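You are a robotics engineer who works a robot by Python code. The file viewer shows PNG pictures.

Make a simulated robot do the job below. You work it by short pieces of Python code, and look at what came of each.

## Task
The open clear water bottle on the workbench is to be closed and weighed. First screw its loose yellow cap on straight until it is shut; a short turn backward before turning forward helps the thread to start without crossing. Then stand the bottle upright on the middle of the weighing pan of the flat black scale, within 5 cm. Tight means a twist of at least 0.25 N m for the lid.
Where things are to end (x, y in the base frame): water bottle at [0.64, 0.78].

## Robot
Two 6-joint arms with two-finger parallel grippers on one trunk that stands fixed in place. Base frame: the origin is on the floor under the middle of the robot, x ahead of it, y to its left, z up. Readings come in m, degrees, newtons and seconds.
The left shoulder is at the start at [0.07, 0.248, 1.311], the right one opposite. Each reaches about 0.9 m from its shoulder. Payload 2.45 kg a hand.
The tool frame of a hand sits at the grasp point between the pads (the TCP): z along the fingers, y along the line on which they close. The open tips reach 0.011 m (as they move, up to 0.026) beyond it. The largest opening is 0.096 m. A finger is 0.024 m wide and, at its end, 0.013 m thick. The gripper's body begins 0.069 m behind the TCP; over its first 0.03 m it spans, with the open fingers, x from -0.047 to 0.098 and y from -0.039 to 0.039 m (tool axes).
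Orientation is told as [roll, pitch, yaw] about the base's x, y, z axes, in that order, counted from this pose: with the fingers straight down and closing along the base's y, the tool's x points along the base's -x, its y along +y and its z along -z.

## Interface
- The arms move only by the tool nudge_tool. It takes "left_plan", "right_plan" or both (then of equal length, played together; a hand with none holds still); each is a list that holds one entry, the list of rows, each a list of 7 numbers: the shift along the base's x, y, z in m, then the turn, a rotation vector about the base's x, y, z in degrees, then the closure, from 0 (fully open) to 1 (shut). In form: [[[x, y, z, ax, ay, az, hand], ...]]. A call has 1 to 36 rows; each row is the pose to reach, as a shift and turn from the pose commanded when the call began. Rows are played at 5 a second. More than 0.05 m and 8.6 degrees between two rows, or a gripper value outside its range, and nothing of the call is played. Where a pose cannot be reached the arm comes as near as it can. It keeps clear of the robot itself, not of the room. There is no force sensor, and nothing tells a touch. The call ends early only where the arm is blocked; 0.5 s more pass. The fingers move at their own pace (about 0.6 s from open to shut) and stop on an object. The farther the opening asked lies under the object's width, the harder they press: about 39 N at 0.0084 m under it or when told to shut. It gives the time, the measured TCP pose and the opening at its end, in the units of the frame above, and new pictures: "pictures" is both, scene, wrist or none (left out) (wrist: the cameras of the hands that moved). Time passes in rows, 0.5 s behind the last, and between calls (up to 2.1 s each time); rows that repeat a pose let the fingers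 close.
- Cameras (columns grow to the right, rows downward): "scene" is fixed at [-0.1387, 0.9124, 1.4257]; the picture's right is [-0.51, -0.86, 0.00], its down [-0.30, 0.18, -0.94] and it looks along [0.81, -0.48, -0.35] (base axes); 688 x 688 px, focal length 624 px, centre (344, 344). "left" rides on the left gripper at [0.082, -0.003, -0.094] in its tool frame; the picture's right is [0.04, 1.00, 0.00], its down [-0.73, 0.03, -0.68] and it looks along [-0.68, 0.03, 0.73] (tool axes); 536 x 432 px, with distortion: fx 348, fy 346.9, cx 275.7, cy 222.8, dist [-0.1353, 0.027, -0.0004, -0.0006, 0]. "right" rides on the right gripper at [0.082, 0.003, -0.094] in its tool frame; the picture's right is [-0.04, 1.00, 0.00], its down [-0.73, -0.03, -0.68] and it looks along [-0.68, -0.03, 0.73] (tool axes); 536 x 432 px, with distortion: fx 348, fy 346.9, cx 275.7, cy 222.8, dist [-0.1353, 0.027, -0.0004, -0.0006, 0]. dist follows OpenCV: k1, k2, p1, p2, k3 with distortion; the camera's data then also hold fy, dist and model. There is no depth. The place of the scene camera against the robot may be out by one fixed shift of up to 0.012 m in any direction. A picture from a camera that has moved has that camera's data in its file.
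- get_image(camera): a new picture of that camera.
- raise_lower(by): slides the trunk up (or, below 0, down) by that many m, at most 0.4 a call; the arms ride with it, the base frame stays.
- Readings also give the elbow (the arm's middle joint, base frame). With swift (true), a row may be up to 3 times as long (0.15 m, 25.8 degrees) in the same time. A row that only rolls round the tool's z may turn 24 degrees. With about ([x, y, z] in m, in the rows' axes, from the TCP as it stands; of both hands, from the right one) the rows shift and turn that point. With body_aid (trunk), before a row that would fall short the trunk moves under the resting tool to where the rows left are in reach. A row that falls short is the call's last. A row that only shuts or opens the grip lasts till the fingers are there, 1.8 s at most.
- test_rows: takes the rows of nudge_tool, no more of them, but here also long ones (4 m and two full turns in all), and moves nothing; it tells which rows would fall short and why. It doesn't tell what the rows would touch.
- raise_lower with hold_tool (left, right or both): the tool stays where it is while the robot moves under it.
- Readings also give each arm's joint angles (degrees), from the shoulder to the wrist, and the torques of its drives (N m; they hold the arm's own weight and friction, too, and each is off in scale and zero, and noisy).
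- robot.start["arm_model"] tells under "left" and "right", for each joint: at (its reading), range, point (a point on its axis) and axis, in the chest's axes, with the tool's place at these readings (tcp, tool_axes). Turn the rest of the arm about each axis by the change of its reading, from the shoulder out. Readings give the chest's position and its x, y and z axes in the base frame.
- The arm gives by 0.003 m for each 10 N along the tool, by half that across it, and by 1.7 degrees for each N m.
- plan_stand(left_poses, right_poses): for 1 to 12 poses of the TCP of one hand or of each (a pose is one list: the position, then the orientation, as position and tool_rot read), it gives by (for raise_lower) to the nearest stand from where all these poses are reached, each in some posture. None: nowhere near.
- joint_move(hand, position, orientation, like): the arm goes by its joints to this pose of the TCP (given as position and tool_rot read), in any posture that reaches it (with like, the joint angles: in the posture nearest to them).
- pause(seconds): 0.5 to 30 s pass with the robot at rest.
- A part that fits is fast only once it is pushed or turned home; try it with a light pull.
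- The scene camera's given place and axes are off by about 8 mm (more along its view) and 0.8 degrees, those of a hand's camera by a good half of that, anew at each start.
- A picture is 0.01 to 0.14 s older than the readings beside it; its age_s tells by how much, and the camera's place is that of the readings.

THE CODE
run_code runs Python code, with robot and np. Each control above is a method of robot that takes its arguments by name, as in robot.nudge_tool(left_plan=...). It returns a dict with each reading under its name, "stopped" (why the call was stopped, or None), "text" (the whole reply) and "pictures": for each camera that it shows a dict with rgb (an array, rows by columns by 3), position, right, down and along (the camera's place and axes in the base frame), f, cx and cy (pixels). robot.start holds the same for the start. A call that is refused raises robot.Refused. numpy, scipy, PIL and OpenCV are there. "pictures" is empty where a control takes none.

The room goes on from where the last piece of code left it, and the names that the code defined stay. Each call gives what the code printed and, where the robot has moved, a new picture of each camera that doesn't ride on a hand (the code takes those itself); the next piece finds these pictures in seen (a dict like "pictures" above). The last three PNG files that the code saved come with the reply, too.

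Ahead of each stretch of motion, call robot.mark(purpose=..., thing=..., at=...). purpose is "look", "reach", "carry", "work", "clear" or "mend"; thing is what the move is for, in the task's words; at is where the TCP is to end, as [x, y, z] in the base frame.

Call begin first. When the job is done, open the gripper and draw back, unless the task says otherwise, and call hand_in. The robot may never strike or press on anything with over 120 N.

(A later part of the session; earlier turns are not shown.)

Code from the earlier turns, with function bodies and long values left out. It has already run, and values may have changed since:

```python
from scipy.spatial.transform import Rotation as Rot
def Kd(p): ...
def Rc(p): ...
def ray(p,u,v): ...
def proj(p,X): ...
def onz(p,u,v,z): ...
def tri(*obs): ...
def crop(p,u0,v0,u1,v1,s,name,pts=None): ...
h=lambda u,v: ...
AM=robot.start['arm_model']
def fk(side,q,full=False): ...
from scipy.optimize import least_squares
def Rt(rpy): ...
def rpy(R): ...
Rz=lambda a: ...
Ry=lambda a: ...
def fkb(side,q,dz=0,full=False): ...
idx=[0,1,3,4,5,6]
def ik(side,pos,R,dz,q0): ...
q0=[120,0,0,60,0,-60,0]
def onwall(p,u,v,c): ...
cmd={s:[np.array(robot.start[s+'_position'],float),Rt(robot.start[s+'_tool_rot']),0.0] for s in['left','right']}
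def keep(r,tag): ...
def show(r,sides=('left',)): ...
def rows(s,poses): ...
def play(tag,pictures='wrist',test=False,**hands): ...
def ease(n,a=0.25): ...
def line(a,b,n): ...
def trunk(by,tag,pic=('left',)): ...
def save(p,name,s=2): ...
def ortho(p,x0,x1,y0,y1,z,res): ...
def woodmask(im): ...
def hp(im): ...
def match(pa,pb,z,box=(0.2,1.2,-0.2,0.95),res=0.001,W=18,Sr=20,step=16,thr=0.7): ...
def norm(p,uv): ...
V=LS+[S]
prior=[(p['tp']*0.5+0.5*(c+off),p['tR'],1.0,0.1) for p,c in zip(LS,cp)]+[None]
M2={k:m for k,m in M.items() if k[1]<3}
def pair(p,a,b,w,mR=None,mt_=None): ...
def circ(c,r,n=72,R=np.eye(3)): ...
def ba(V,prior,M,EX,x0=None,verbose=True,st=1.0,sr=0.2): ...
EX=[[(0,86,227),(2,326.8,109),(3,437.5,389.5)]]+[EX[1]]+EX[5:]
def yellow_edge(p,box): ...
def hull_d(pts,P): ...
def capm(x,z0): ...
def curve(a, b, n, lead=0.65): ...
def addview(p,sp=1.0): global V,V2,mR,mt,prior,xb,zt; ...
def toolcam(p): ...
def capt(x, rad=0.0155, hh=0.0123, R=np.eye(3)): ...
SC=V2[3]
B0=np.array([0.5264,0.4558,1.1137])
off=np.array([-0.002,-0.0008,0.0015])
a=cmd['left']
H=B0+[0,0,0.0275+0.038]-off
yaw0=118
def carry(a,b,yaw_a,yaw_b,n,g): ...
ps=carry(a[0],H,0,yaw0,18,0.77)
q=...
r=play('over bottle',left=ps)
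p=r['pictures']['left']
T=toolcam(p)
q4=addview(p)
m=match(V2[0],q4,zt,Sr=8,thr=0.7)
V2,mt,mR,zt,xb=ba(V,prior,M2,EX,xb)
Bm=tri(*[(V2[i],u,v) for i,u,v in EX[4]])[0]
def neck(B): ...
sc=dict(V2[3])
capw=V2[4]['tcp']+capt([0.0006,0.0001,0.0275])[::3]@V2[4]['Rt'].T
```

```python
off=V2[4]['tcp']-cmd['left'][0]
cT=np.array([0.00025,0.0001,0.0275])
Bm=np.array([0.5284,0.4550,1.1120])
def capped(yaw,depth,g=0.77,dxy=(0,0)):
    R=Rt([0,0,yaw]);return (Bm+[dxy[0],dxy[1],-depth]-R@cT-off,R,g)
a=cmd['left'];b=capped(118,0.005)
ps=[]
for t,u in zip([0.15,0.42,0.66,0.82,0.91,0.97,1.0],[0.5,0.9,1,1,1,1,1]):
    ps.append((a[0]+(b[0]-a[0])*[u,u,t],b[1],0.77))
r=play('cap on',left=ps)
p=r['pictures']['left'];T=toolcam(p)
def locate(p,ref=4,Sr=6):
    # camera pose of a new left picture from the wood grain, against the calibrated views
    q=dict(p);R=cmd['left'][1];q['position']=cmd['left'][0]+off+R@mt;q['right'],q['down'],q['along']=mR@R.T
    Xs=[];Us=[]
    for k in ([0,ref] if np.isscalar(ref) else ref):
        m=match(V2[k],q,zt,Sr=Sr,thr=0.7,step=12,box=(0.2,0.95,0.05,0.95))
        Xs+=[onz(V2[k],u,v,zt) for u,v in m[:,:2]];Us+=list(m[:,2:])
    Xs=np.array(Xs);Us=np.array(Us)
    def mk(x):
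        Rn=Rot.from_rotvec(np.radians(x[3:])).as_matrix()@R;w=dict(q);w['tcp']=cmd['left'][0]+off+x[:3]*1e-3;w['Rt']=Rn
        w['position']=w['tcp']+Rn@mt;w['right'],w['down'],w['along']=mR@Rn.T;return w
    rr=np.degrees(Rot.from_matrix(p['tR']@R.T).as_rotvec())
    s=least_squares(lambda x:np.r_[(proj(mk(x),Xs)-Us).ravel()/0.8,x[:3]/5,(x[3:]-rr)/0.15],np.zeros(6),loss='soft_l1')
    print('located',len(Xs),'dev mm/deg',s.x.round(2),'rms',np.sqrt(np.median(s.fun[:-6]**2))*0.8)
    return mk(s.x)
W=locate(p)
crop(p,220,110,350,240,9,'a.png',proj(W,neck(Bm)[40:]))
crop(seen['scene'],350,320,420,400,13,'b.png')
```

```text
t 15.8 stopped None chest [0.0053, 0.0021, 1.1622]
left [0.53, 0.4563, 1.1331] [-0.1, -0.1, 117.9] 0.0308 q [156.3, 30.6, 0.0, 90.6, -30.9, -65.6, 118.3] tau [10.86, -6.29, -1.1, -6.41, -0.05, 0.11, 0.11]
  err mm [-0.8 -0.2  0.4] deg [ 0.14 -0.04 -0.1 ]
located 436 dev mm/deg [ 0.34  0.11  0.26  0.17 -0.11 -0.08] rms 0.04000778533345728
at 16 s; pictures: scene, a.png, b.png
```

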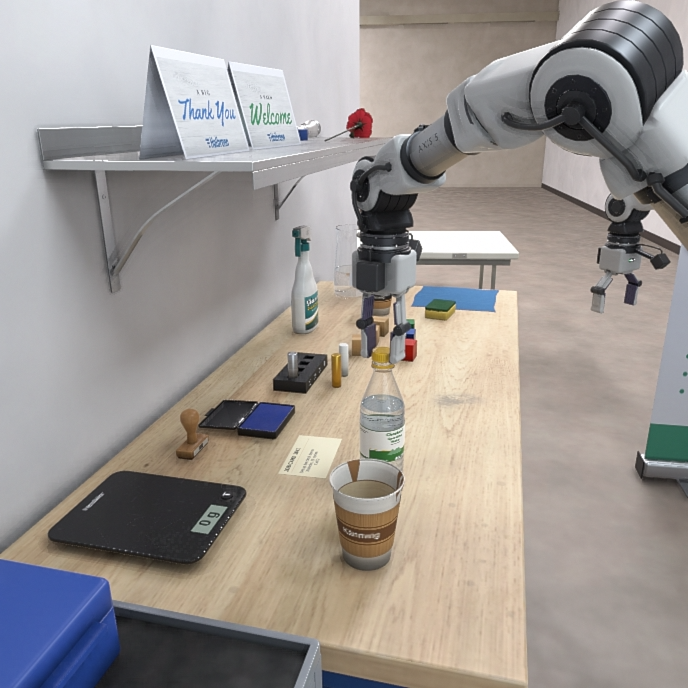

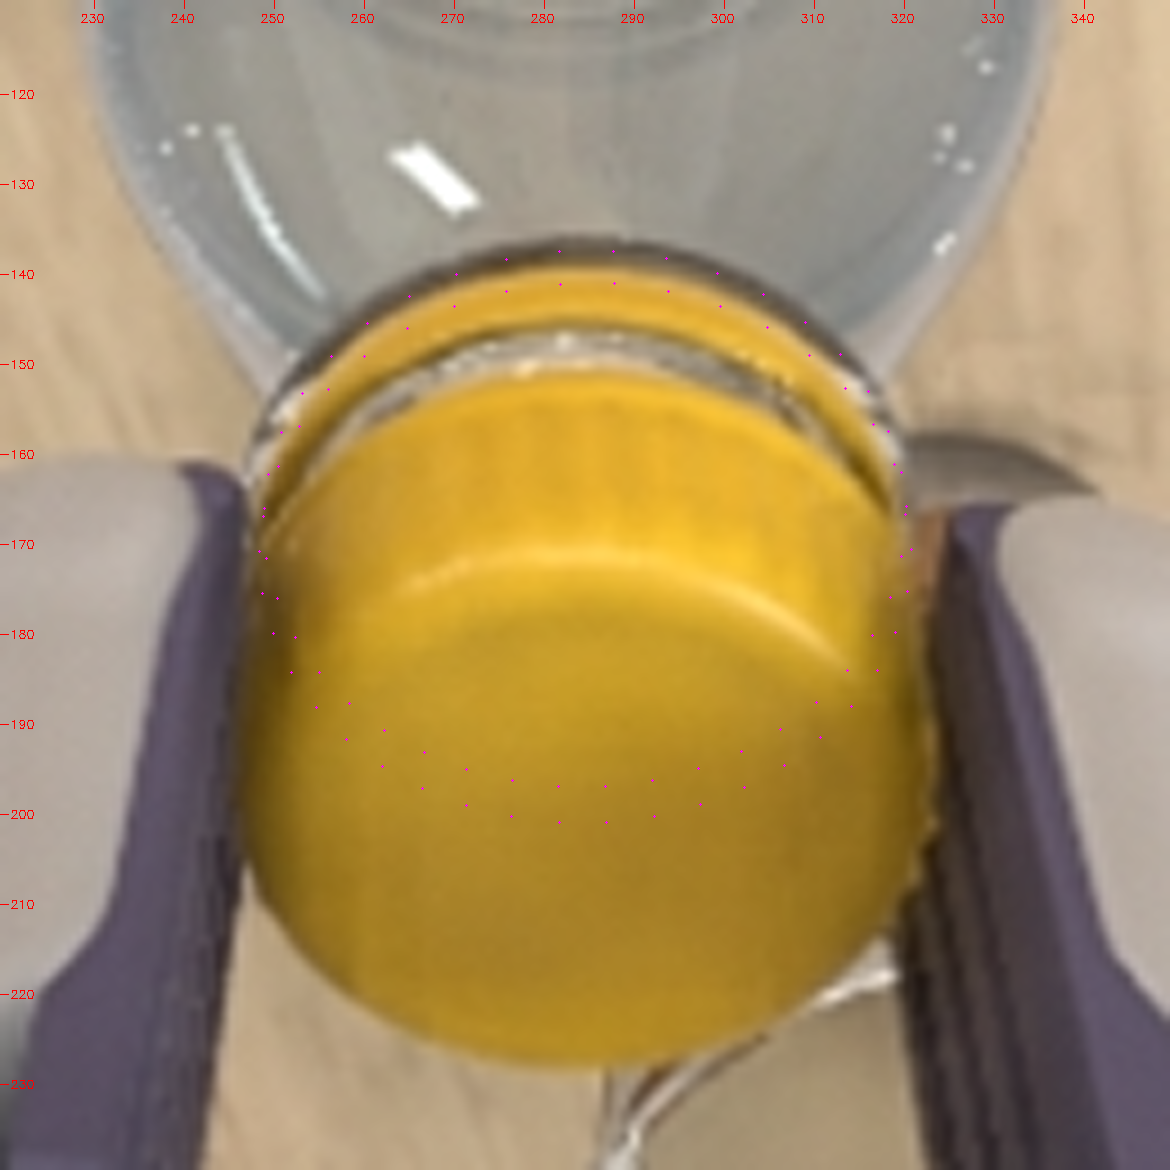

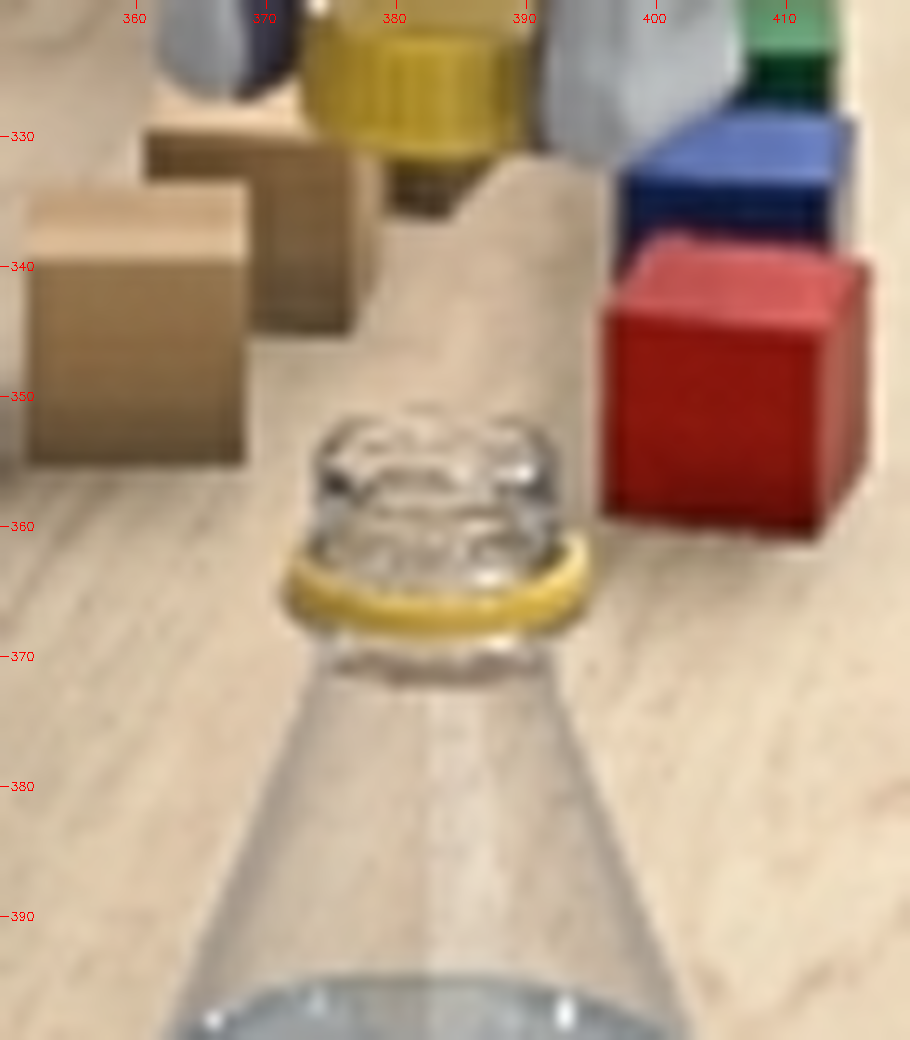

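```python
robot.mark(purpose='work',thing='yellow cap',at=[0.528,0.455,1.131])
dxy=(-0.0002,-0.0001)
r=play('cap press',left=[capped(118,0.0072,dxy=dxy),capped(118,0.009,dxy=dxy)])
def look(r,ref=4):
    p=r['pictures']['left'];W=locate(p,ref)
    cc=W['tcp']+W['Rt']@cT;print('cap vs mouth mm',((cc-Bm)*1e3).round(2))
    crop(p,220,110,350,240,7,'a.png',proj(toolcam(p),capt(cT)[::3]))
    sp=robot.get_image(camera='scene')['pictures']['scene']
    crop(sp,340,325,430,480,7,'b.png');return W,sp
W,sp=look(r)
```

```text
t 16.4 stopped None chest [0.004, 0.0003, 1.1627]
left [0.5297, 0.456, 1.1331] [-0.3, -0.2, 117.9] 0.0308 q [156.1, 30.6, 0.0, 90.5, -31.0, -65.4, 118.3] tau [7.98, -5.42, -0.57, -2.92, 0.21, 0.28, 0.22]
  err mm [-0.9 -0.4  4.4] deg [ 0.32 -0.17 -0.1 ]
located 399 dev mm/deg [ 0.36 -0.22  4.21  0.27 -0.22 -0.06] rms 0.06958597381944762
cap vs mouth mm [ 0.27 -0.19 -4.79]
at 16 s; pictures: scene, a.png, b.png
```

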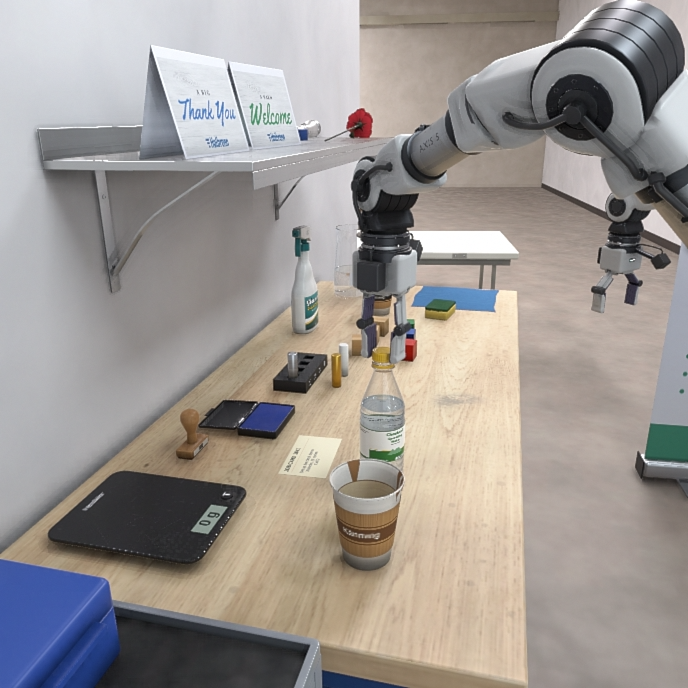

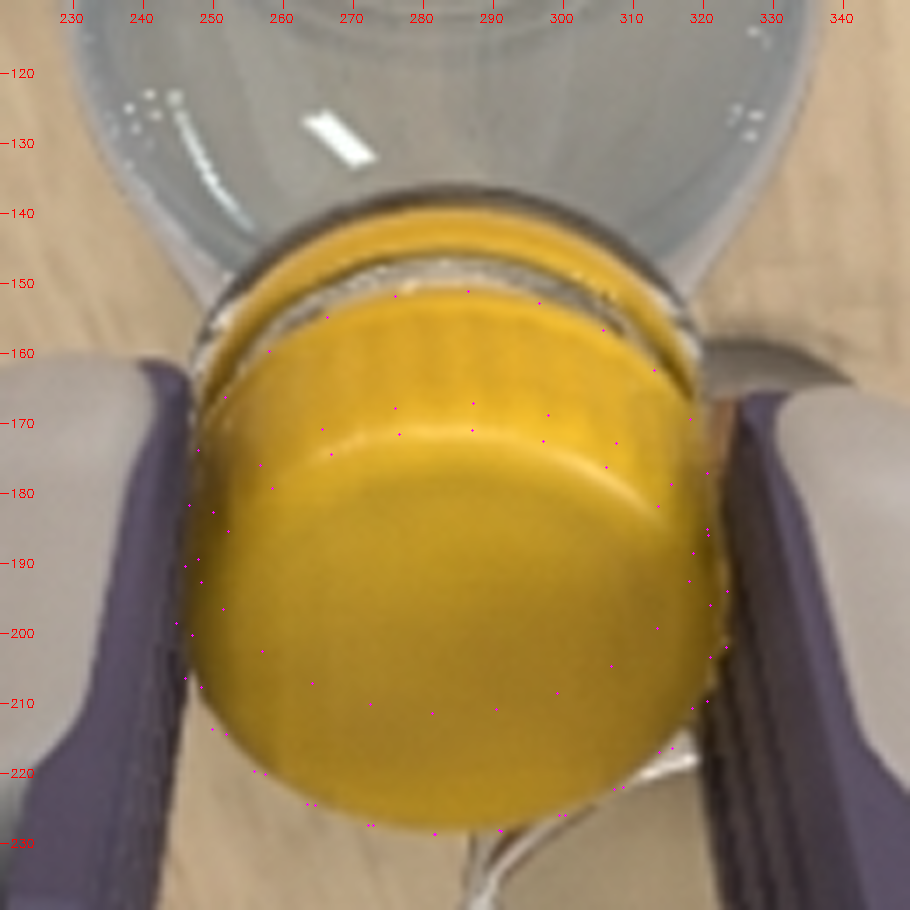

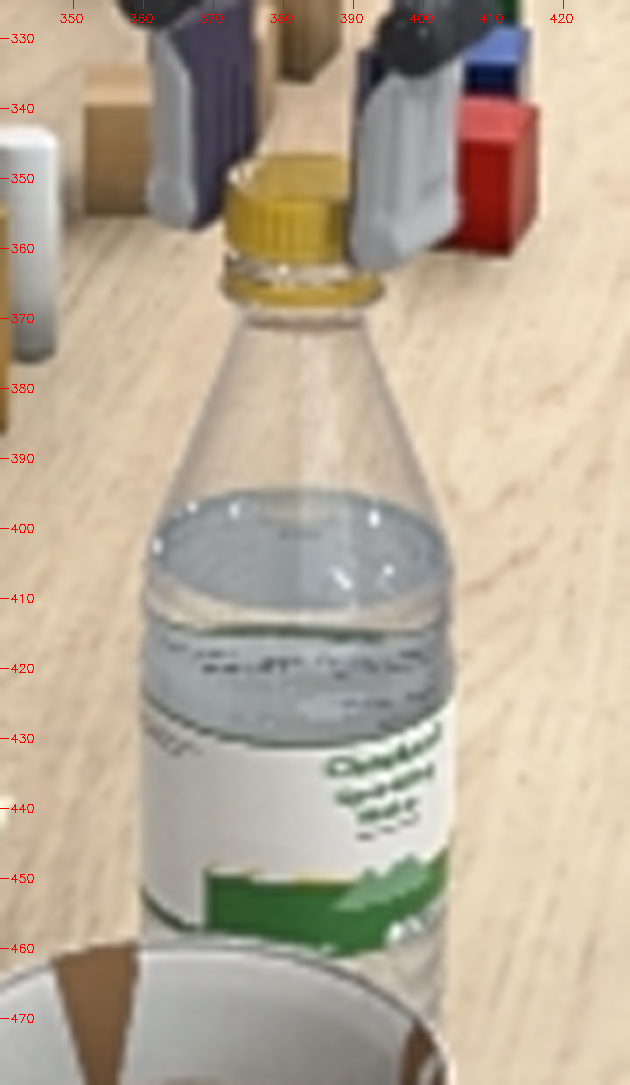

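```python
ys=118+47*ease(6,0.3)
r=play('back turn',left=[capped(y,0.0072,dxy=dxy) for y in ys])
W,sp=look(r)
```

```text
t 18.0 stopped None chest [0.0043, 0.0004, 1.1626]
left [0.5274, 0.4554, 1.1344] [-0.1, 0.0, 164.8] 0.0308 q [156.3, 30.7, 0.0, 90.6, -31.0, -65.5, 165.3] tau [8.24, -5.31, -0.84, -3.45, 0.04, -0.12, 0.25]
  err mm [-3.  -0.9  3.9] deg [ 0.1  -0.03 -0.2 ]
located 214 dev mm/deg [ 0.5   0.16  2.46  0.18 -0.09 -0.64] rms 0.09356569932812599
cap vs mouth mm [ 0.34  0.14 -4.74]
at 18 s; pictures: scene, a.png, b.png
```

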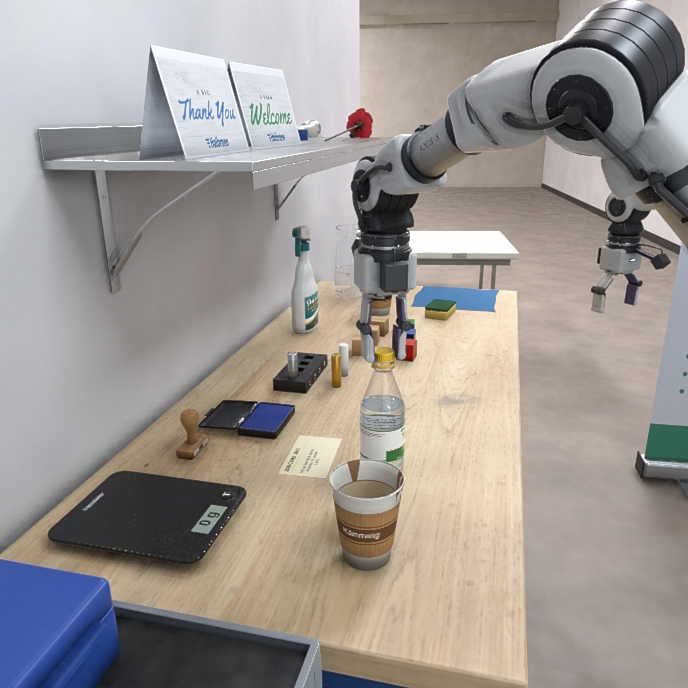

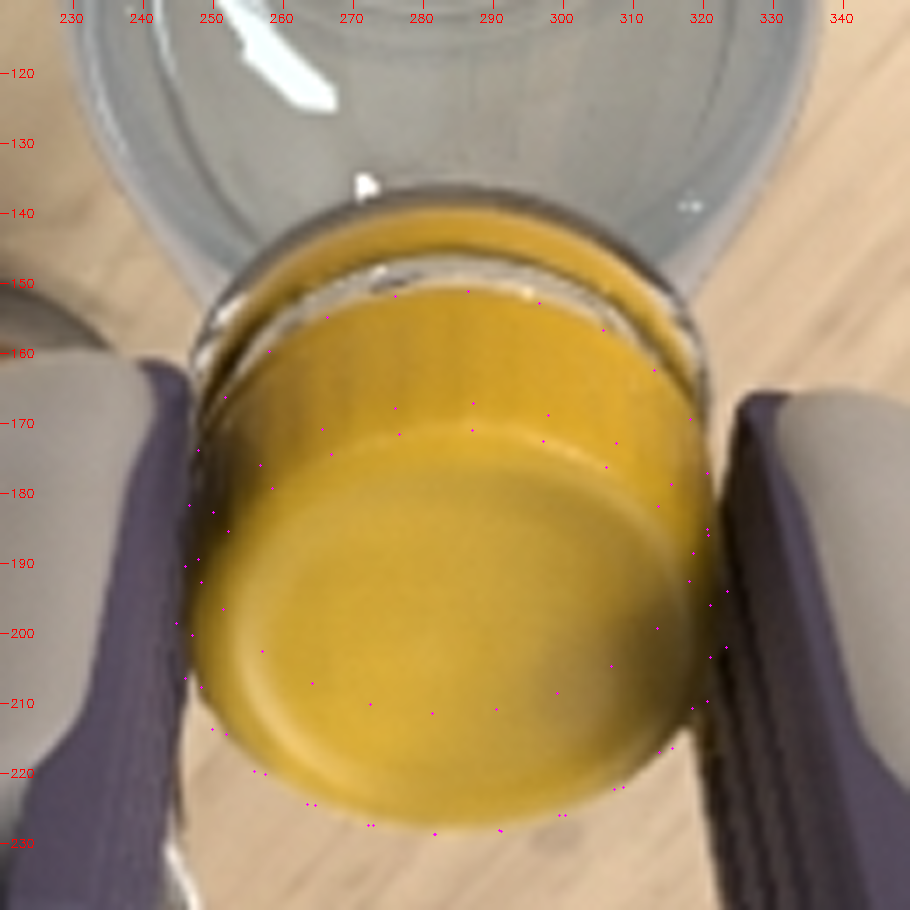

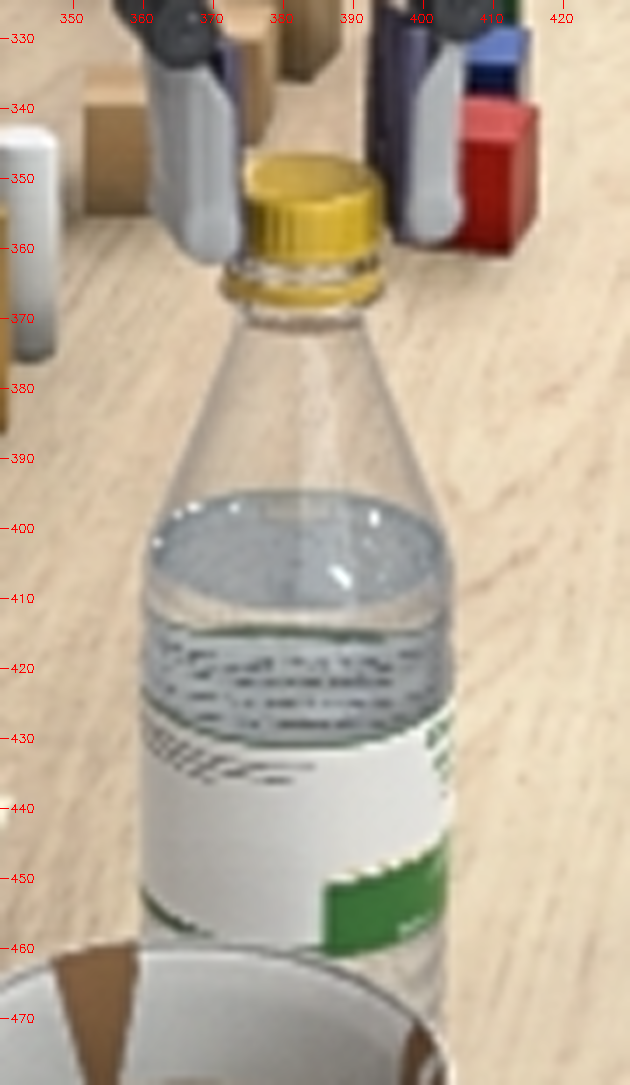

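```python
g=robot.get_image(camera='left');print(g['text'][:600])
pp=g['pictures']['left'];pp['tR']=Rt(r['left_tool_rot']);_=locate(pp)
n=8;e=ease(n,0.25)
r=play('forward 1',left=[capped(165-90*t,0.0072+0.001*t,dxy=dxy) for t in e])
W,sp=look(r)
```

```text
taken
located 214 dev mm/deg [ 0.48  0.2   2.48  0.18 -0.09 -0.63] rms 0.08719089728476911
t 20.0 stopped None chest [0.0044, 0.0005, 1.1626]
left [0.5286, 0.4558, 1.1319] [-0.1, -0.2, 75.4] 0.0308 q [156.1, 30.6, 0.0, 90.6, -31.0, -65.3, 75.8] tau [8.51, -4.97, -0.74, -2.81, 0.12, 0.14, 0.08]
  err mm [-2.2 -0.5  2.4] deg [ 0.17 -0.15  0.4 ]
located 113 dev mm/deg [ 0.2  -0.39  2.23  0.2  -0.21  0.68] rms 0.09384847466166153
cap vs mouth mm [ 0.1  -0.4  -5.97]
at 20 s; pictures: scene, a.png, b.png
```

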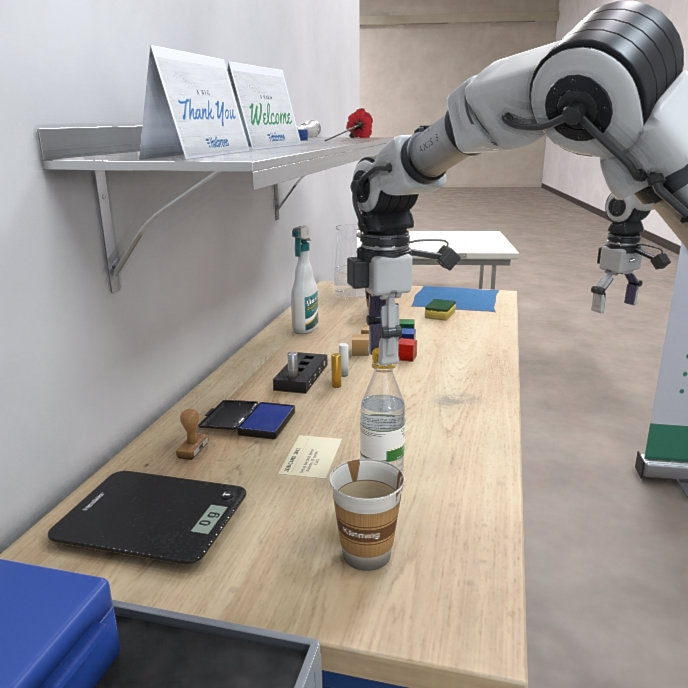

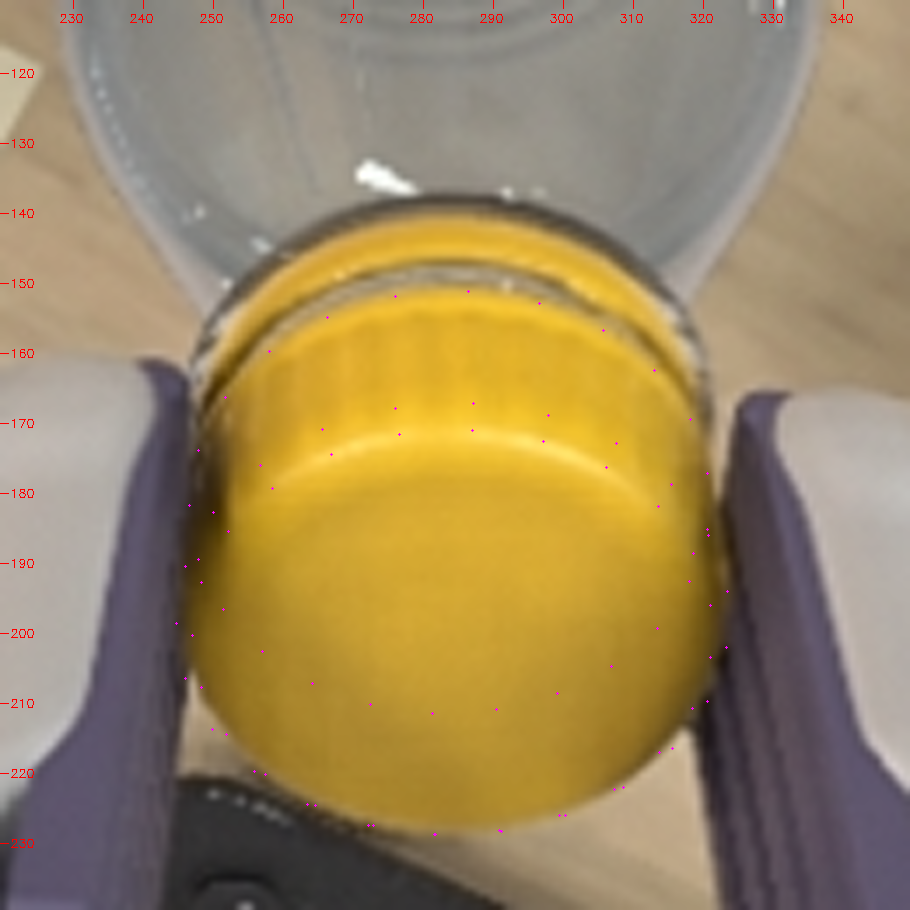

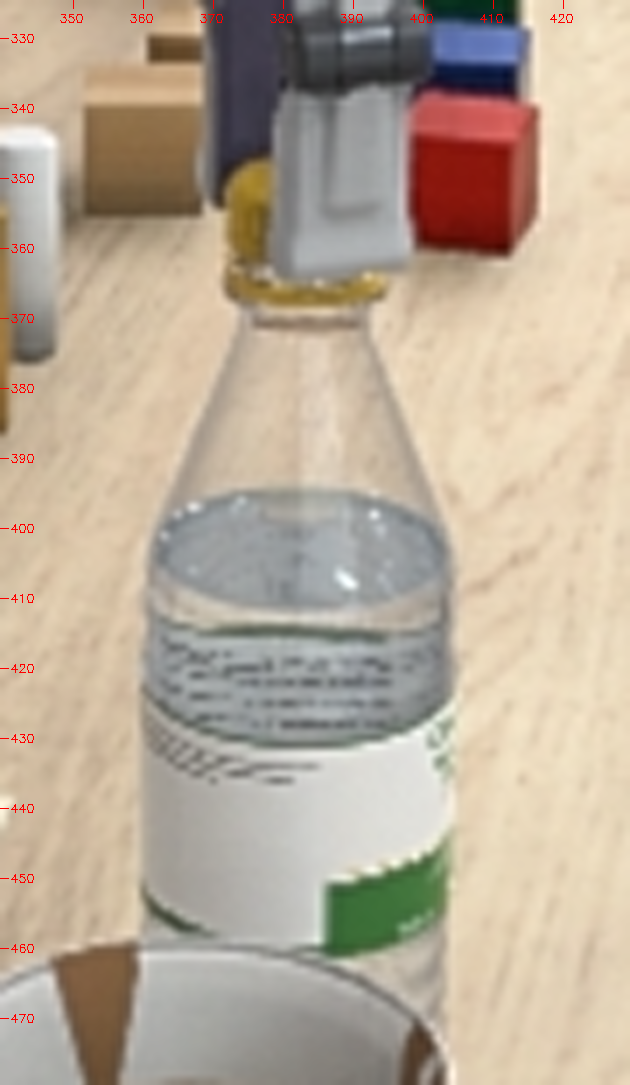

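```python
def label_angle(sp):
    # column of the green field's left edge in the scene picture
    im=sp['rgb'][452:457,355:410].astype(float).mean(0);gr=(im[:,1]-im[:,0]>20)
    return [355+i for i in np.where(np.diff(gr.astype(int))!=0)[0]]
print(label_angle(sp))
e=ease(15,0.2)
ps=[capped(75-240*t,0.0082+0.003*t,dxy=dxy) for t in e]
def play_roll(tag,side,ps,pictures='wrist'):
    # rows whose turn is given as an unwrapped angle about the base's z
    p0,Q,_=cmd[side];rw=[];acc=0;prev=Q
    for P_,R_,g_ in ps:
        acc+=np.degrees(Rot.from_matrix(R_@prev.T).as_rotvec())[2];prev=R_
        rw.append([*map(float,P_-p0),0.,0.,float(acc),float(g_)])
    r=robot.nudge_tool(pictures=pictures,**{side+'_plan':[rw]})
    cmd[side]=[np.array(ps[-1][0]),np.array(ps[-1][1]),ps[-1][2]];keep(r,tag);show(r,(side,));return r
r=play_roll('forward 2','left',ps)
W,sp=look(r);print(label_angle(sp))
```

```text
[np.int64(385), np.int64(402)]
t 23.3 stopped None chest [0.0039, -0.0001, 1.1626]
left [0.5272, 0.4537, 1.1307] [0.3, 0.0, -165.3] 0.0308 q [156.0, 30.9, 0.0, 90.8, -30.8, -65.1, -164.9] tau [6.89, -4.73, -1.35, -3.2, -0.34, -0.11, 0.09]
  err mm [-3.2 -2.4  4.2] deg [-0.29 -0.08 -0.3 ]
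located 135 dev mm/deg [ 0.32 -0.56  3.77 -0.18 -0.09  0.17] rms 0.10916496468482256
cap vs mouth mm [ 0.16 -0.75 -7.43]
[np.int64(363), np.int64(402)]
at 23 s; pictures: scene, a.png, b.png
```

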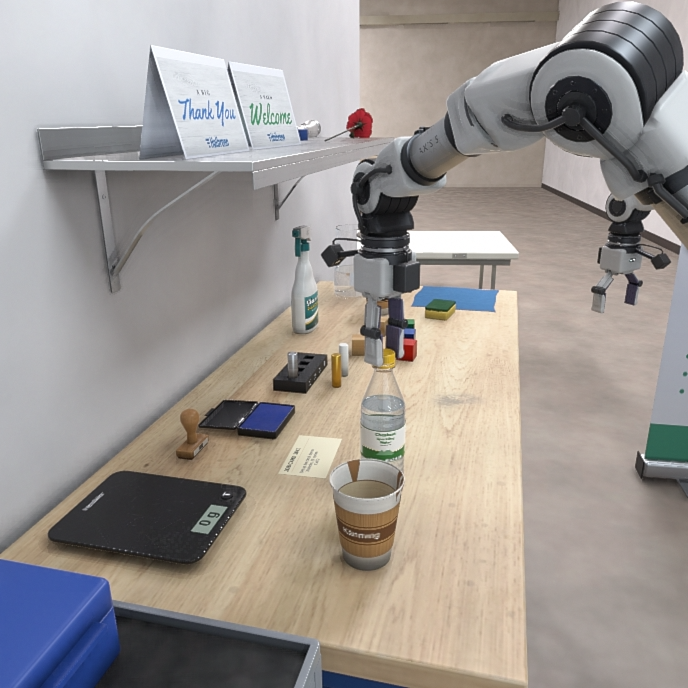

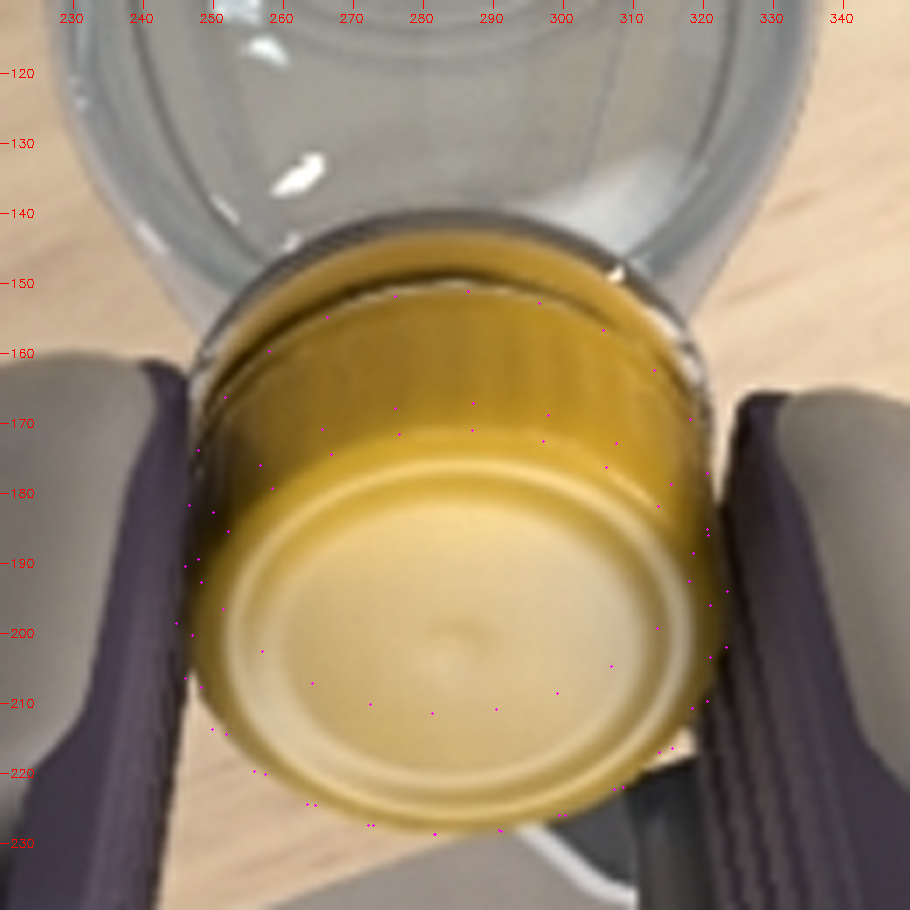

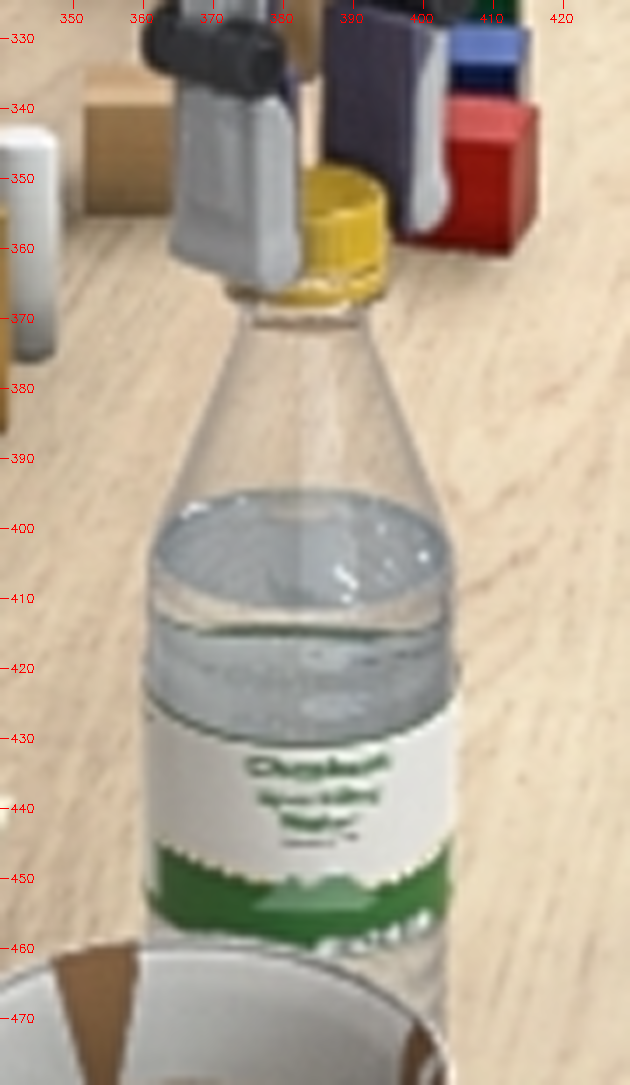

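```python
def side(psi,t,top):
    R=Rt([0,-t,psi]);return R@Rz(180) if top else R
# cup, scale, cart
cup=tri((V2[0],*h(750,60)),(V2[3],*h(734,958)));print('cup',cup)
print('cup r',np.linalg.norm(onz(V2[3],*h(659,958),cup[0][2])-onz(V2[3],*h(809,958),cup[0][2]))/2)
cs=[onz(V2[3],*h(*s_),0.92) for s_ in [(235,938),(500,975),(395,1128),(88,1076)]];print('scale',np.array(cs),np.mean(cs,0))
print('box corner',tri((V2[3],*h(215,1160)),(V2[4],*h(478,712))),'cart',tri((V2[3],*h(635,1282)),(V2[4],*h(688,605))))
print('body r',np.linalg.norm(onwall(V2[3],360,435,0)-onwall(V2[3],360,435,0)), np.linalg.norm(np.cross(ray(V2[3],360.2,430)[1],ray(V2[3],405,430)[1]))*np.linalg.norm(np.array([.528,.455,1.0])-V2[3]['position'])/2)
for dz in [-0.15,-0.05]:
 for t in [70,85]:
  print('--- dz',dz,'t',t)
  for nm,P_,psis in [('bottle',[.528,.455,1.0],[10,25,40,55]),('mid',[.61,-.06,1.05],[-60,-75,-90]),('scale',[.64,.78,1.02],[10,25,40])]:
    for psi in psis:
        q,e=ik('left',np.array(P_),side(psi,t,False),dz,[130,20,0,100,-30,45,0]);print(nm,psi,q,e,'top j7',(q[6]+360)%360-180)
for P_ in [[.61,-.06,1.18],[.60,-.08,1.18],[.63,-.05,1.18]]:
    print(P_,ik('right',np.array(P_),Rt([0,0,0]),-0.15,q0))
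```

```text
cup (array([0.4096, 0.5561, 1.0111]), [0.0024, 0.0024])
cup r 0.04509305864727772
scale [[0.7595 0.7852 0.92  ]
 [0.6045 0.6333 0.92  ]
 [0.4848 0.7516 0.92  ]
 [0.6369 0.9026 0.92  ]] [0.6214 0.7682 0.92  ]
box corner (array([0.3644, 0.858 , 1.0257]), [0.0092, 0.0092]) cart (array([0.2618, 0.7074, 0.9701]), [0.0012, 0.0012])
body r 0.0 0.0320906875058109
--- dz -0.15 t 70
bottle 10 [150.2  72.7   0.  134.1  -7.4  56.1 -63.7] 0.0 top j7 116.30000000000001
bottle 25 [138.1  45.9   0.  135.9   3.   76.2 -34.2] 0.0 top j7 145.8
bottle 40 [133.2  26.7   0.  133.7  24.5  80.2 -15.7] 0.0 top j7 164.3
bottle 55 [130.9  13.3   0.  128.1  47.1  74.8  -7.9] 0.0 top j7 172.10000000000002
mid -60 [133.  -23.    0.  104.5 -53.8  65.   32.9] 11.3 top j7 -147.10000000000002
mid -75 [129.7 -19.    0.   96.6 -70.3  67.3  36. ] 0.0 top j7 -144.0
mid -90 [124.3 -15.1   0.   84.2 -88.3  73.3  42.1] 0.0 top j7 -137.89999999999998
scale 10 [ 126.4   62.2    0.    58.8 -102.2   24.3   52.9] 0.0 top j7 -127.10000000000002
scale 25 [130.9  60.8   0.   69.1 -37.5  16.5  -6.5] 0.0 top j7 173.5
scale 40 [129.1  55.2   0.   73.1   7.8  27.2 -38.9] 0.0 top j7 141.10000000000002
--- dz -0.15 t 85
bottle 10 [135.1  65.3   0.  132.5 -31.4  74.1 -43.4] 0.0 top j7 136.60000000000002
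bottle 25 [126.2  41.7   0.  134.3  -7.9  96.8 -25.1] 0.0 top j7 154.89999999999998
bottle 40 [122.8  23.2   0.  132.1  21.1 100.   -7.4] 0.0 top j7 172.60000000000002
bottle 55 [121.8  10.2   0.  126.2  46.5  92.2  -0.2] 0.0 top j7 179.8
mid -60 [126.9 -23.    0.  105.6 -42.7  80.1  22.9] 4.0 top j7 -157.10000000000002
mid -75 [123.2 -17.    0.   96.2 -62.   80.5  27.1] 0.0 top j7 -152.89999999999998
mid -90 [118.1 -13.3   0.   83.1 -79.7  84.3  35.1] 0.0 top j7 -144.89999999999998
scale 10 [118.2  61.9   0.   59.  -74.   42.1  30.5] 0.0 top j7 -149.5
scale 25 [123.2  60.3   0.   69.8 -40.5  38.8  -0.5] 0.0 top j7 179.5
scale 40 [121.8  54.5   0.   74.1  -9.5  45.8 -19.7] 0.0 top j7 160.3
--- dz -0.05 t 70
bottle 10 [121.1  53.1   0.  126.2 -24.7  71.  -30.8] 0.0 top j7 149.2
bottle 25 [116.4  36.7   0.  127.9  -2.7  84.5 -17.2] 0.0 top j7 162.8
bottle 40 [114.5  22.1   0.  125.9  21.6  85.3  -3.9] 0.0 top j7 176.10000000000002
bottle 55 [114.   11.4   0.  120.6  44.4  78.2   1.7] 0.0 top j7 -178.3
mid -60 [119.4 -23.    0.  101.  -46.7  65.9  21. ] 4.2 top j7 -159.0
mid -75 [116.4 -17.8   0.   92.2 -67.2  66.3  26. ] 0.0 top j7 -154.0
mid -90 [111.9 -14.2   0.   79.6 -87.1  70.6  34.2] 0.0 top j7 -145.8
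scale 10 [103.1  56.5   0.   50.5 -79.5  37.4  45.5] 0.0 top j7 -134.5
scale 25 [109.4  55.    0.   62.  -43.7  29.2  13.9] 0.0 top j7 -166.10000000000002
scale 40 [110.   50.3   0.   66.4  -4.9  31.8 -13.1] 0.0 top j7 166.89999999999998
--- dz -0.05 t 85
bottle 10 [108.6  46.2   0.  122.  -32.2  93.5 -21.3] 0.0 top j7 158.7
bottle 25 [105.7  31.6   0.  123.6  -5.  104.3  -9.9] 0.0 top j7 170.10000000000002
bottle 40 [105.   18.2   0.  121.6  23.2 102.8   2.5] 0.0 top j7 -177.5
bottle 55 [105.3   8.3   0.  116.2  47.1  94.1   6.6] 0.0 top j7 -173.39999999999998
mid -60 [112.1 -21.3   0.   99.2 -40.9  81.3  13.5] 0.0 top j7 -166.5
mid -75 [109.2 -15.4   0.   89.2 -62.1  80.   19.5] 0.0 top j7 -160.5
mid -90 [104.9 -12.2   0.   75.6 -80.6  82.6  29.2] 0.0 top j7 -150.8
scale 10 [ 92.   54.1   0.   46.5 -57.9  54.6  35.6] 0.0 top j7 -144.39999999999998
scale 25 [ 99.6  52.5   0.   59.5 -35.   49.9  13.3] 0.0 top j7 -166.7
scale 40 [101.1  47.9   0.   64.2  -8.4  51.   -3.6] 0.0 top j7 176.39999999999998
[0.61, -0.06, 1.18] (array([143.4, -20.6,   0. ,  64.6,  16.8, -77.5,   8.9]), 0.0)
[0.6, -0.08, 1.18] (array([145.9, -19.2,   0. ,  69.8,  16.4, -75.2,   6.8]), 0.0)
[0.63, -0.05, 1.18] (array([138.9, -20.2,   0. ,  56.4,  15.3, -81. ,  11.2]), 0.0)
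at 23 s; pictures: none, as the robot has not moved
```

```python
SC=V2[3]
def onaxis_plane(u,v,c=np.array([.5284,.455,1.0])):
    o,w=ray(SC,u,v);n=c-o;n[2]=0;return o+w*((c-o)@n)/(w@n)
for v in [395,403,410,423,453]: print(v,onaxis_plane(405,v)[2].round(3),end='; ')
print()
# hand camera housing from the first scene picture (tool y = 0 plane)
for uv in [(984,422),(965,388),(955,452),(918,455),(908,420)]:
    o,w=ray(SC,*h(*uv));X=o+w*(0.475-o[1])/w[1];print((V2[0]['Rt'].T@(X-V2[0]['tcp'])).round(3))
def box(x0,x1,y0,y1,z0,z1,n=4):
    return np.array(np.meshgrid(np.linspace(x0,x1,n),np.linspace(y0,y1,n),np.linspace(z0,z1,n))).reshape(3,-1).T
def grip_pts(w):
    f=[box(-.013,.013,s*w/2,s*(w/2+.014),-.03,.011+.015*(w<.07)) for s in(1,-1)]+[box(-.016,.016,s*w/2,s*(w/2+.028),-.06,-.03) for s in(1,-1)]
    return np.vstack(f+[box(-.05,.04,-.045,.045,-.15,-.069),box(.07,.125,-.03,.03,-.135,-.075),box(-.06,.06,-.06,.06,-.26,-.15)])
def cyl_d(P,c,r,z0,z1):
    dr=np.linalg.norm(P[:,:2]-c,axis=1)-r;dz_=np.maximum(z0-P[:,2],P[:,2]-z1)
    return np.where((dr<0)&(dz_<0),np.maximum(dr,dz_),np.hypot(np.maximum(dr,0),np.maximum(dz_,0))).min()
def clear(P):
    b=min(cyl_d(P,Bm[:2],.032,.9,1.04),cyl_d(P,Bm[:2],.025,1.04,1.07),cyl_d(P,Bm[:2],.017,1.07,1.118))
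    on=P[:,0]+P[:,1]>0.68;tb=(P[on,2]-.9).min() if on.any() else 1
    s_=(P[:,0]+P[:,1]);d_=(P[:,0]-P[:,1])
    sh=np.sqrt(np.maximum(0,(1.19-s_)/1.414)**2+np.maximum(0,(-0.03-d_)/1.414)**2+np.maximum(0,1.335-P[:,2])**2).min()
    return dict(bottle=round(b,3),cup=round(cyl_d(P,cup[0][:2],.048,.9,1.013),3),table=round(tb,3),shelf=round(sh,3))
dzt=-0.05
Rg=side(35,70,False);Pg=np.array([Bm[0],Bm[1],1.003])+Rg[:,2]*0.003
qa,_=ik('left',np.array([.529,.455,1.232]),Rt([0,0,-165]),dzt,r['left_joint angles'])
for so in [0.06]:
    qb,e=ik('left',Pg-Rg[:,2]*so,Rg,dzt,[115,25,0,125,15,85,-10]);print(qa,qb,e)
    for t in np.linspace(0,1,16):
        P_,R_=fkb('left',qa+(qb-qa)*t,dzt);print(P_.round(3),R_[:,2].round(2),{k:float(v) for k,v in clear(P_+grip_pts(.096)@R_.T).items()})
print(clear(Pg+grip_pts(.096)@Rg.T))
```

```text
395 1.052; 403 1.04; 410 1.029; 423 1.008; 453 0.959; 
[ 0.116 -0.004 -0.109]
[ 0.101 -0.004 -0.124]
[ 0.097 -0.004 -0.092]
[ 0.07  -0.004 -0.087]
[ 0.061 -0.004 -0.104]
[ 155.2   30.3    0.    89.4  -30.2  -65.7 -165.3] [116.5  22.9   0.  137.6  16.8  94.7  -3.4] 0.0
[0.529 0.455 1.232] [ 0.  0. -1.] {'bottle': 0.108, 'cup': 0.215, 'table': 0.321, 'shelf': 0.022}
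[0.551 0.432 1.2  ] [ 0.09 -0.05 -0.99] {'bottle': 0.066, 'cup': 0.188, 'table': 0.283, 'shelf': 0.022}
[0.569 0.411 1.17 ] [ 0.18 -0.1  -0.98] {'bottle': 0.029, 'cup': 0.172, 'table': 0.247, 'shelf': 0.039}
[0.584 0.392 1.143] [ 0.27 -0.14 -0.95] {'bottle': 0.01, 'cup': 0.169, 'table': 0.214, 'shelf': 0.059}
[0.596 0.376 1.119] [ 0.36 -0.16 -0.92] {'bottle': 0.011, 'cup': 0.165, 'table': 0.184, 'shelf': 0.09}
[0.604 0.364 1.097] [ 0.44 -0.17 -0.88] {'bottle': 0.025, 'cup': 0.167, 'table': 0.157, 'shelf': 0.121}
[0.608 0.356 1.077] [ 0.52 -0.15 -0.84] {'bottle': 0.001, 'cup': 0.138, 'table': 0.134, 'shelf': 0.143}
[0.609 0.353 1.059] [ 0.59 -0.12 -0.8 ] {'bottle': -0.009, 'cup': 0.106, 'table': 0.113, 'shelf': 0.176}
[0.606 0.354 1.043] [ 0.65 -0.07 -0.76] {'bottle': -0.012, 'cup': 0.087, 'table': 0.097, 'shelf': 0.216}
[0.599 0.36  1.029] [ 0.7   0.   -0.71] {'bottle': -0.008, 'cup': 0.076, 'table': 0.085, 'shelf': 0.239}
[0.588 0.368 1.019] [ 0.74  0.08 -0.67] {'bottle': 0.009, 'cup': 0.066, 'table': 0.076, 'shelf': 0.253}
[0.573 0.379 1.011] [ 0.77  0.18 -0.62] {'bottle': -0.012, 'cup': 0.077, 'table': 0.06, 'shelf': 0.271}
[0.555 0.391 1.007] [ 0.78  0.27 -0.56] {'bottle': -0.022, 'cup': 0.09, 'table': 0.044, 'shelf': 0.292}
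[0.533 0.403 1.008] [ 0.78  0.37 -0.5 ] {'bottle': -0.027, 'cup': 0.068, 'table': 0.034, 'shelf': 0.312}
[0.509 0.415 1.013] [ 0.78  0.46 -0.43] {'bottle': -0.003, 'cup': 0.049, 'table': 0.029, 'shelf': 0.325}
[0.484 0.424 1.023] [ 0.77  0.54 -0.34] {'bottle': 0.03, 'cup': 0.041, 'table': 0.031, 'shelf': 0.339}
{'bottle': np.float64(0.016), 'cup': np.float64(0.027), 'table': np.float64(0.01), 'shelf': np.float64(0.32)}
at 23 s; pictures: none, as the robot has not moved
```

```python
from scipy.interpolate import BSpline
def grip_pts(w):
    f=[box(-.013,.013,s*w/2,s*(w/2+.014),-.03,.011+.015*(w<.07),3) for s in(1,-1)]+[box(-.016,.016,s*w/2,s*(w/2+.028),-.06,-.03,3) for s in(1,-1)]
    cam=np.array([[x,y,z] for x,z in[(.118,-.109),(.102,-.126),(.098,-.09),(.07,-.085),(.06,-.104)] for y in(-.024,0,.02)])
    t=np.linspace(0,2*np.pi,10,endpoint=False)
    wr=np.vstack([np.c_[.06*np.cos(t),.06*np.sin(t),0*t+z] for z in(-.17,-.21,-.26)])
    return np.vstack(f+[box(-.05,.04,-.045,.045,-.15,-.069),cam,wr])
GP=grip_pts(.096)
dz0=-0.15;psi=42
Rg=side(psi,70,False);Pg=np.array([Bm[0],Bm[1],1.003])+Rg[:,2]*0.002
Pa=cmd['left'][0]+off+[0,0,0.04]
qa,_=ik('left',Pa,Rt([0,0,-160]),dz0,r['left_joint angles'])
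Pb=Pg-Rg[:,2]*0.045
qb,e=ik('left',Pb,Rg,dz0,[125,25,0,130,15,85,-10]);print(qa,qb,e)
K=4;nk=K+2;kn=np.r_[[0]*3,np.linspace(0,1,nk-2),[1]*3]
ts=np.linspace(0,1,25)
rg=np.array(AM['left']['range'])
def qpath(x,ts=ts):
    C=np.vstack([qa[idx],x.reshape(K,6),qb[idx]]);Q=np.zeros((len(ts),7));Q[:,idx]=BSpline(kn,C,3)(ts);return Q
def cost(x):
    Q=qpath(x);F=[fkb('left',q,dz0) for q in Q];res=[]
    Pp=np.array([f[0] for f in F]);res.append(np.diff(Pp,axis=0).ravel()*100);res.append(np.diff(Pp,2,axis=0).ravel()*400)
    res.append(np.diff(Q,axis=0).ravel()/10);res.append(np.diff(Q,2,axis=0).ravel()/3)
    res.append(np.array([np.degrees(Rot.from_matrix(F[i+1][1]@F[i][1].T).magnitude()) for i in range(len(F)-1)])/4)
    for t,(P_,R_) in zip(ts,F):
        P=P_+GP@R_.T
        b=min(cyl_d(P,Bm[:2],.032,.9,1.045),cyl_d(P,Bm[:2],.025,1.04,1.07),cyl_d(P,Bm[:2],.017,1.07,1.118))
        mg=0.015+0.025*np.sin(np.pi*t)
        res.append([max(0,mg-b)*600,max(0,.035-cyl_d(P,cup[0][:2],.048,.9,1.013))*600,max(0,.925-P[:,2].min())*600])
    res.append(np.maximum(0,Q[:,0]-165));res.append(np.maximum(0,Q[:,3]-140))
    return np.concatenate(res)
x0=np.linspace(qa[idx],qb[idx],nk)[1:-1].copy();x0[:,3]+=np.array([10,15,10,5])
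so=least_squares(cost,x0.ravel(),max_nfev=40,diff_step=1e-3)
print(so.cost)
for q in qpath(so.x):
    P_,R_=fkb('left',q,dz0);print(q.round(0),P_.round(3),R_[:,2].round(2),[float(v) for v in clear(P_+GP@R_.T).values()])
```

```text
[ 157.3   28.9    0.    86.1  -28.2  -70.7 -162. ] [135.5  18.8   0.  140.4  31.4  82.2  -8.5] 0.0
118.4018293050102
[ 157.   29.    0.   86.  -28.  -71. -162.] [0.528 0.455 1.169] [ 0.  0. -1.] [0.051, 0.153, 0.258, 0.06]
[ 158.   29.    0.   89.  -25.  -68. -153.] [0.526 0.436 1.166] [ 0.03 -0.05 -1.  ] [0.037, 0.15, 0.251, 0.07]
[ 159.   29.    0.   91.  -22.  -65. -144.] [0.526 0.419 1.162] [ 0.06 -0.11 -0.99] [0.028, 0.149, 0.244, 0.084]
[ 160.   29.    0.   94.  -20.  -61. -135.] [0.525 0.402 1.157] [ 0.09 -0.16 -0.98] [0.024, 0.149, 0.235, 0.095]
[ 161.   30.    0.   97.  -17.  -57. -127.] [0.526 0.385 1.152] [ 0.13 -0.21 -0.97] [0.034, 0.152, 0.226, 0.109]
[ 162.   30.    0.  100.  -14.  -52. -119.] [0.527 0.369 1.146] [ 0.17 -0.26 -0.95] [0.052, 0.16, 0.217, 0.127]
[ 162.   30.    0.  104.  -12.  -47. -111.] [0.528 0.353 1.14 ] [ 0.22 -0.3  -0.93] [0.071, 0.172, 0.208, 0.144]
[ 163.   31.    0.  107.   -9.  -41. -104.] [0.529 0.339 1.133] [ 0.27 -0.34 -0.9 ] [0.061, 0.184, 0.2, 0.157]
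[163.  31.   0. 111.  -7. -35. -97.] [0.531 0.325 1.126] [ 0.33 -0.36 -0.87] [0.051, 0.169, 0.192, 0.172]
[163.  31.   0. 114.  -5. -28. -91.] [0.532 0.313 1.119] [ 0.39 -0.37 -0.85] [0.042, 0.154, 0.184, 0.19]
[163.  30.   0. 118.  -2. -21. -85.] [0.533 0.302 1.111] [ 0.44 -0.37 -0.82] [0.039, 0.145, 0.177, 0.206]
[163.  30.   0. 122.   0. -13. -79.] [0.533 0.294 1.103] [ 0.5  -0.35 -0.79] [0.053, 0.143, 0.17, 0.225]
[162.  29.   0. 125.   3.  -6. -74.] [0.532 0.289 1.096] [ 0.55 -0.32 -0.77] [0.074, 0.138, 0.164, 0.247]
[162.  28.   0. 128.   6.   2. -68.] [0.529 0.287 1.088] [ 0.6  -0.28 -0.75] [0.072, 0.137, 0.158, 0.265]
[161.  26.   0. 131.  10.   9. -62.] [0.526 0.288 1.08 ] [ 0.63 -0.22 -0.74] [0.066, 0.143, 0.152, 0.28]
[160.  24.   0. 134.  14.  15. -57.] [0.522 0.292 1.072] [ 0.66 -0.14 -0.74] [0.063, 0.154, 0.146, 0.292]
[159.  22.   0. 136.  18.  21. -51.] [0.517 0.3   1.064] [ 0.68 -0.06 -0.74] [0.057, 0.168, 0.14, 0.299]
[158.  19.   0. 138.  23.  26. -45.] [0.512 0.309 1.056] [ 0.68  0.04 -0.74] [0.052, 0.151, 0.134, 0.306]
[157.  16.   0. 139.  28.  31. -38.] [0.506 0.321 1.049] [ 0.67  0.14 -0.73] [0.043, 0.137, 0.128, 0.312]
[155.  14.   0. 140.  33.  36. -32.] [0.501 0.335 1.043] [ 0.66  0.24 -0.72] [0.032, 0.124, 0.122, 0.317]
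[152.  12.   0. 140.  37.  42. -26.] [0.498 0.351 1.037] [ 0.64  0.34 -0.69] [0.026, 0.112, 0.116, 0.322]
[149.  11.   0. 141.  39.  49. -21.] [0.496 0.368 1.032] [ 0.63  0.44 -0.64] [0.025, 0.097, 0.111, 0.326]
[146.  12.   0. 141.  39.  57. -16.] [0.496 0.387 1.027] [ 0.64  0.52 -0.57] [0.021, 0.08, 0.096, 0.33]
[141.  14.   0. 141.  37.  68. -12.] [0.497 0.407 1.022] [ 0.66  0.59 -0.47] [0.018, 0.062, 0.069, 0.333]
[136.  19.   0. 140.  31.  82.  -8.] [0.498 0.428 1.018] [ 0.7   0.63 -0.34] [0.022, 0.045, 0.044, 0.338]
at 23 s; pictures: none, as the robot has not moved
```

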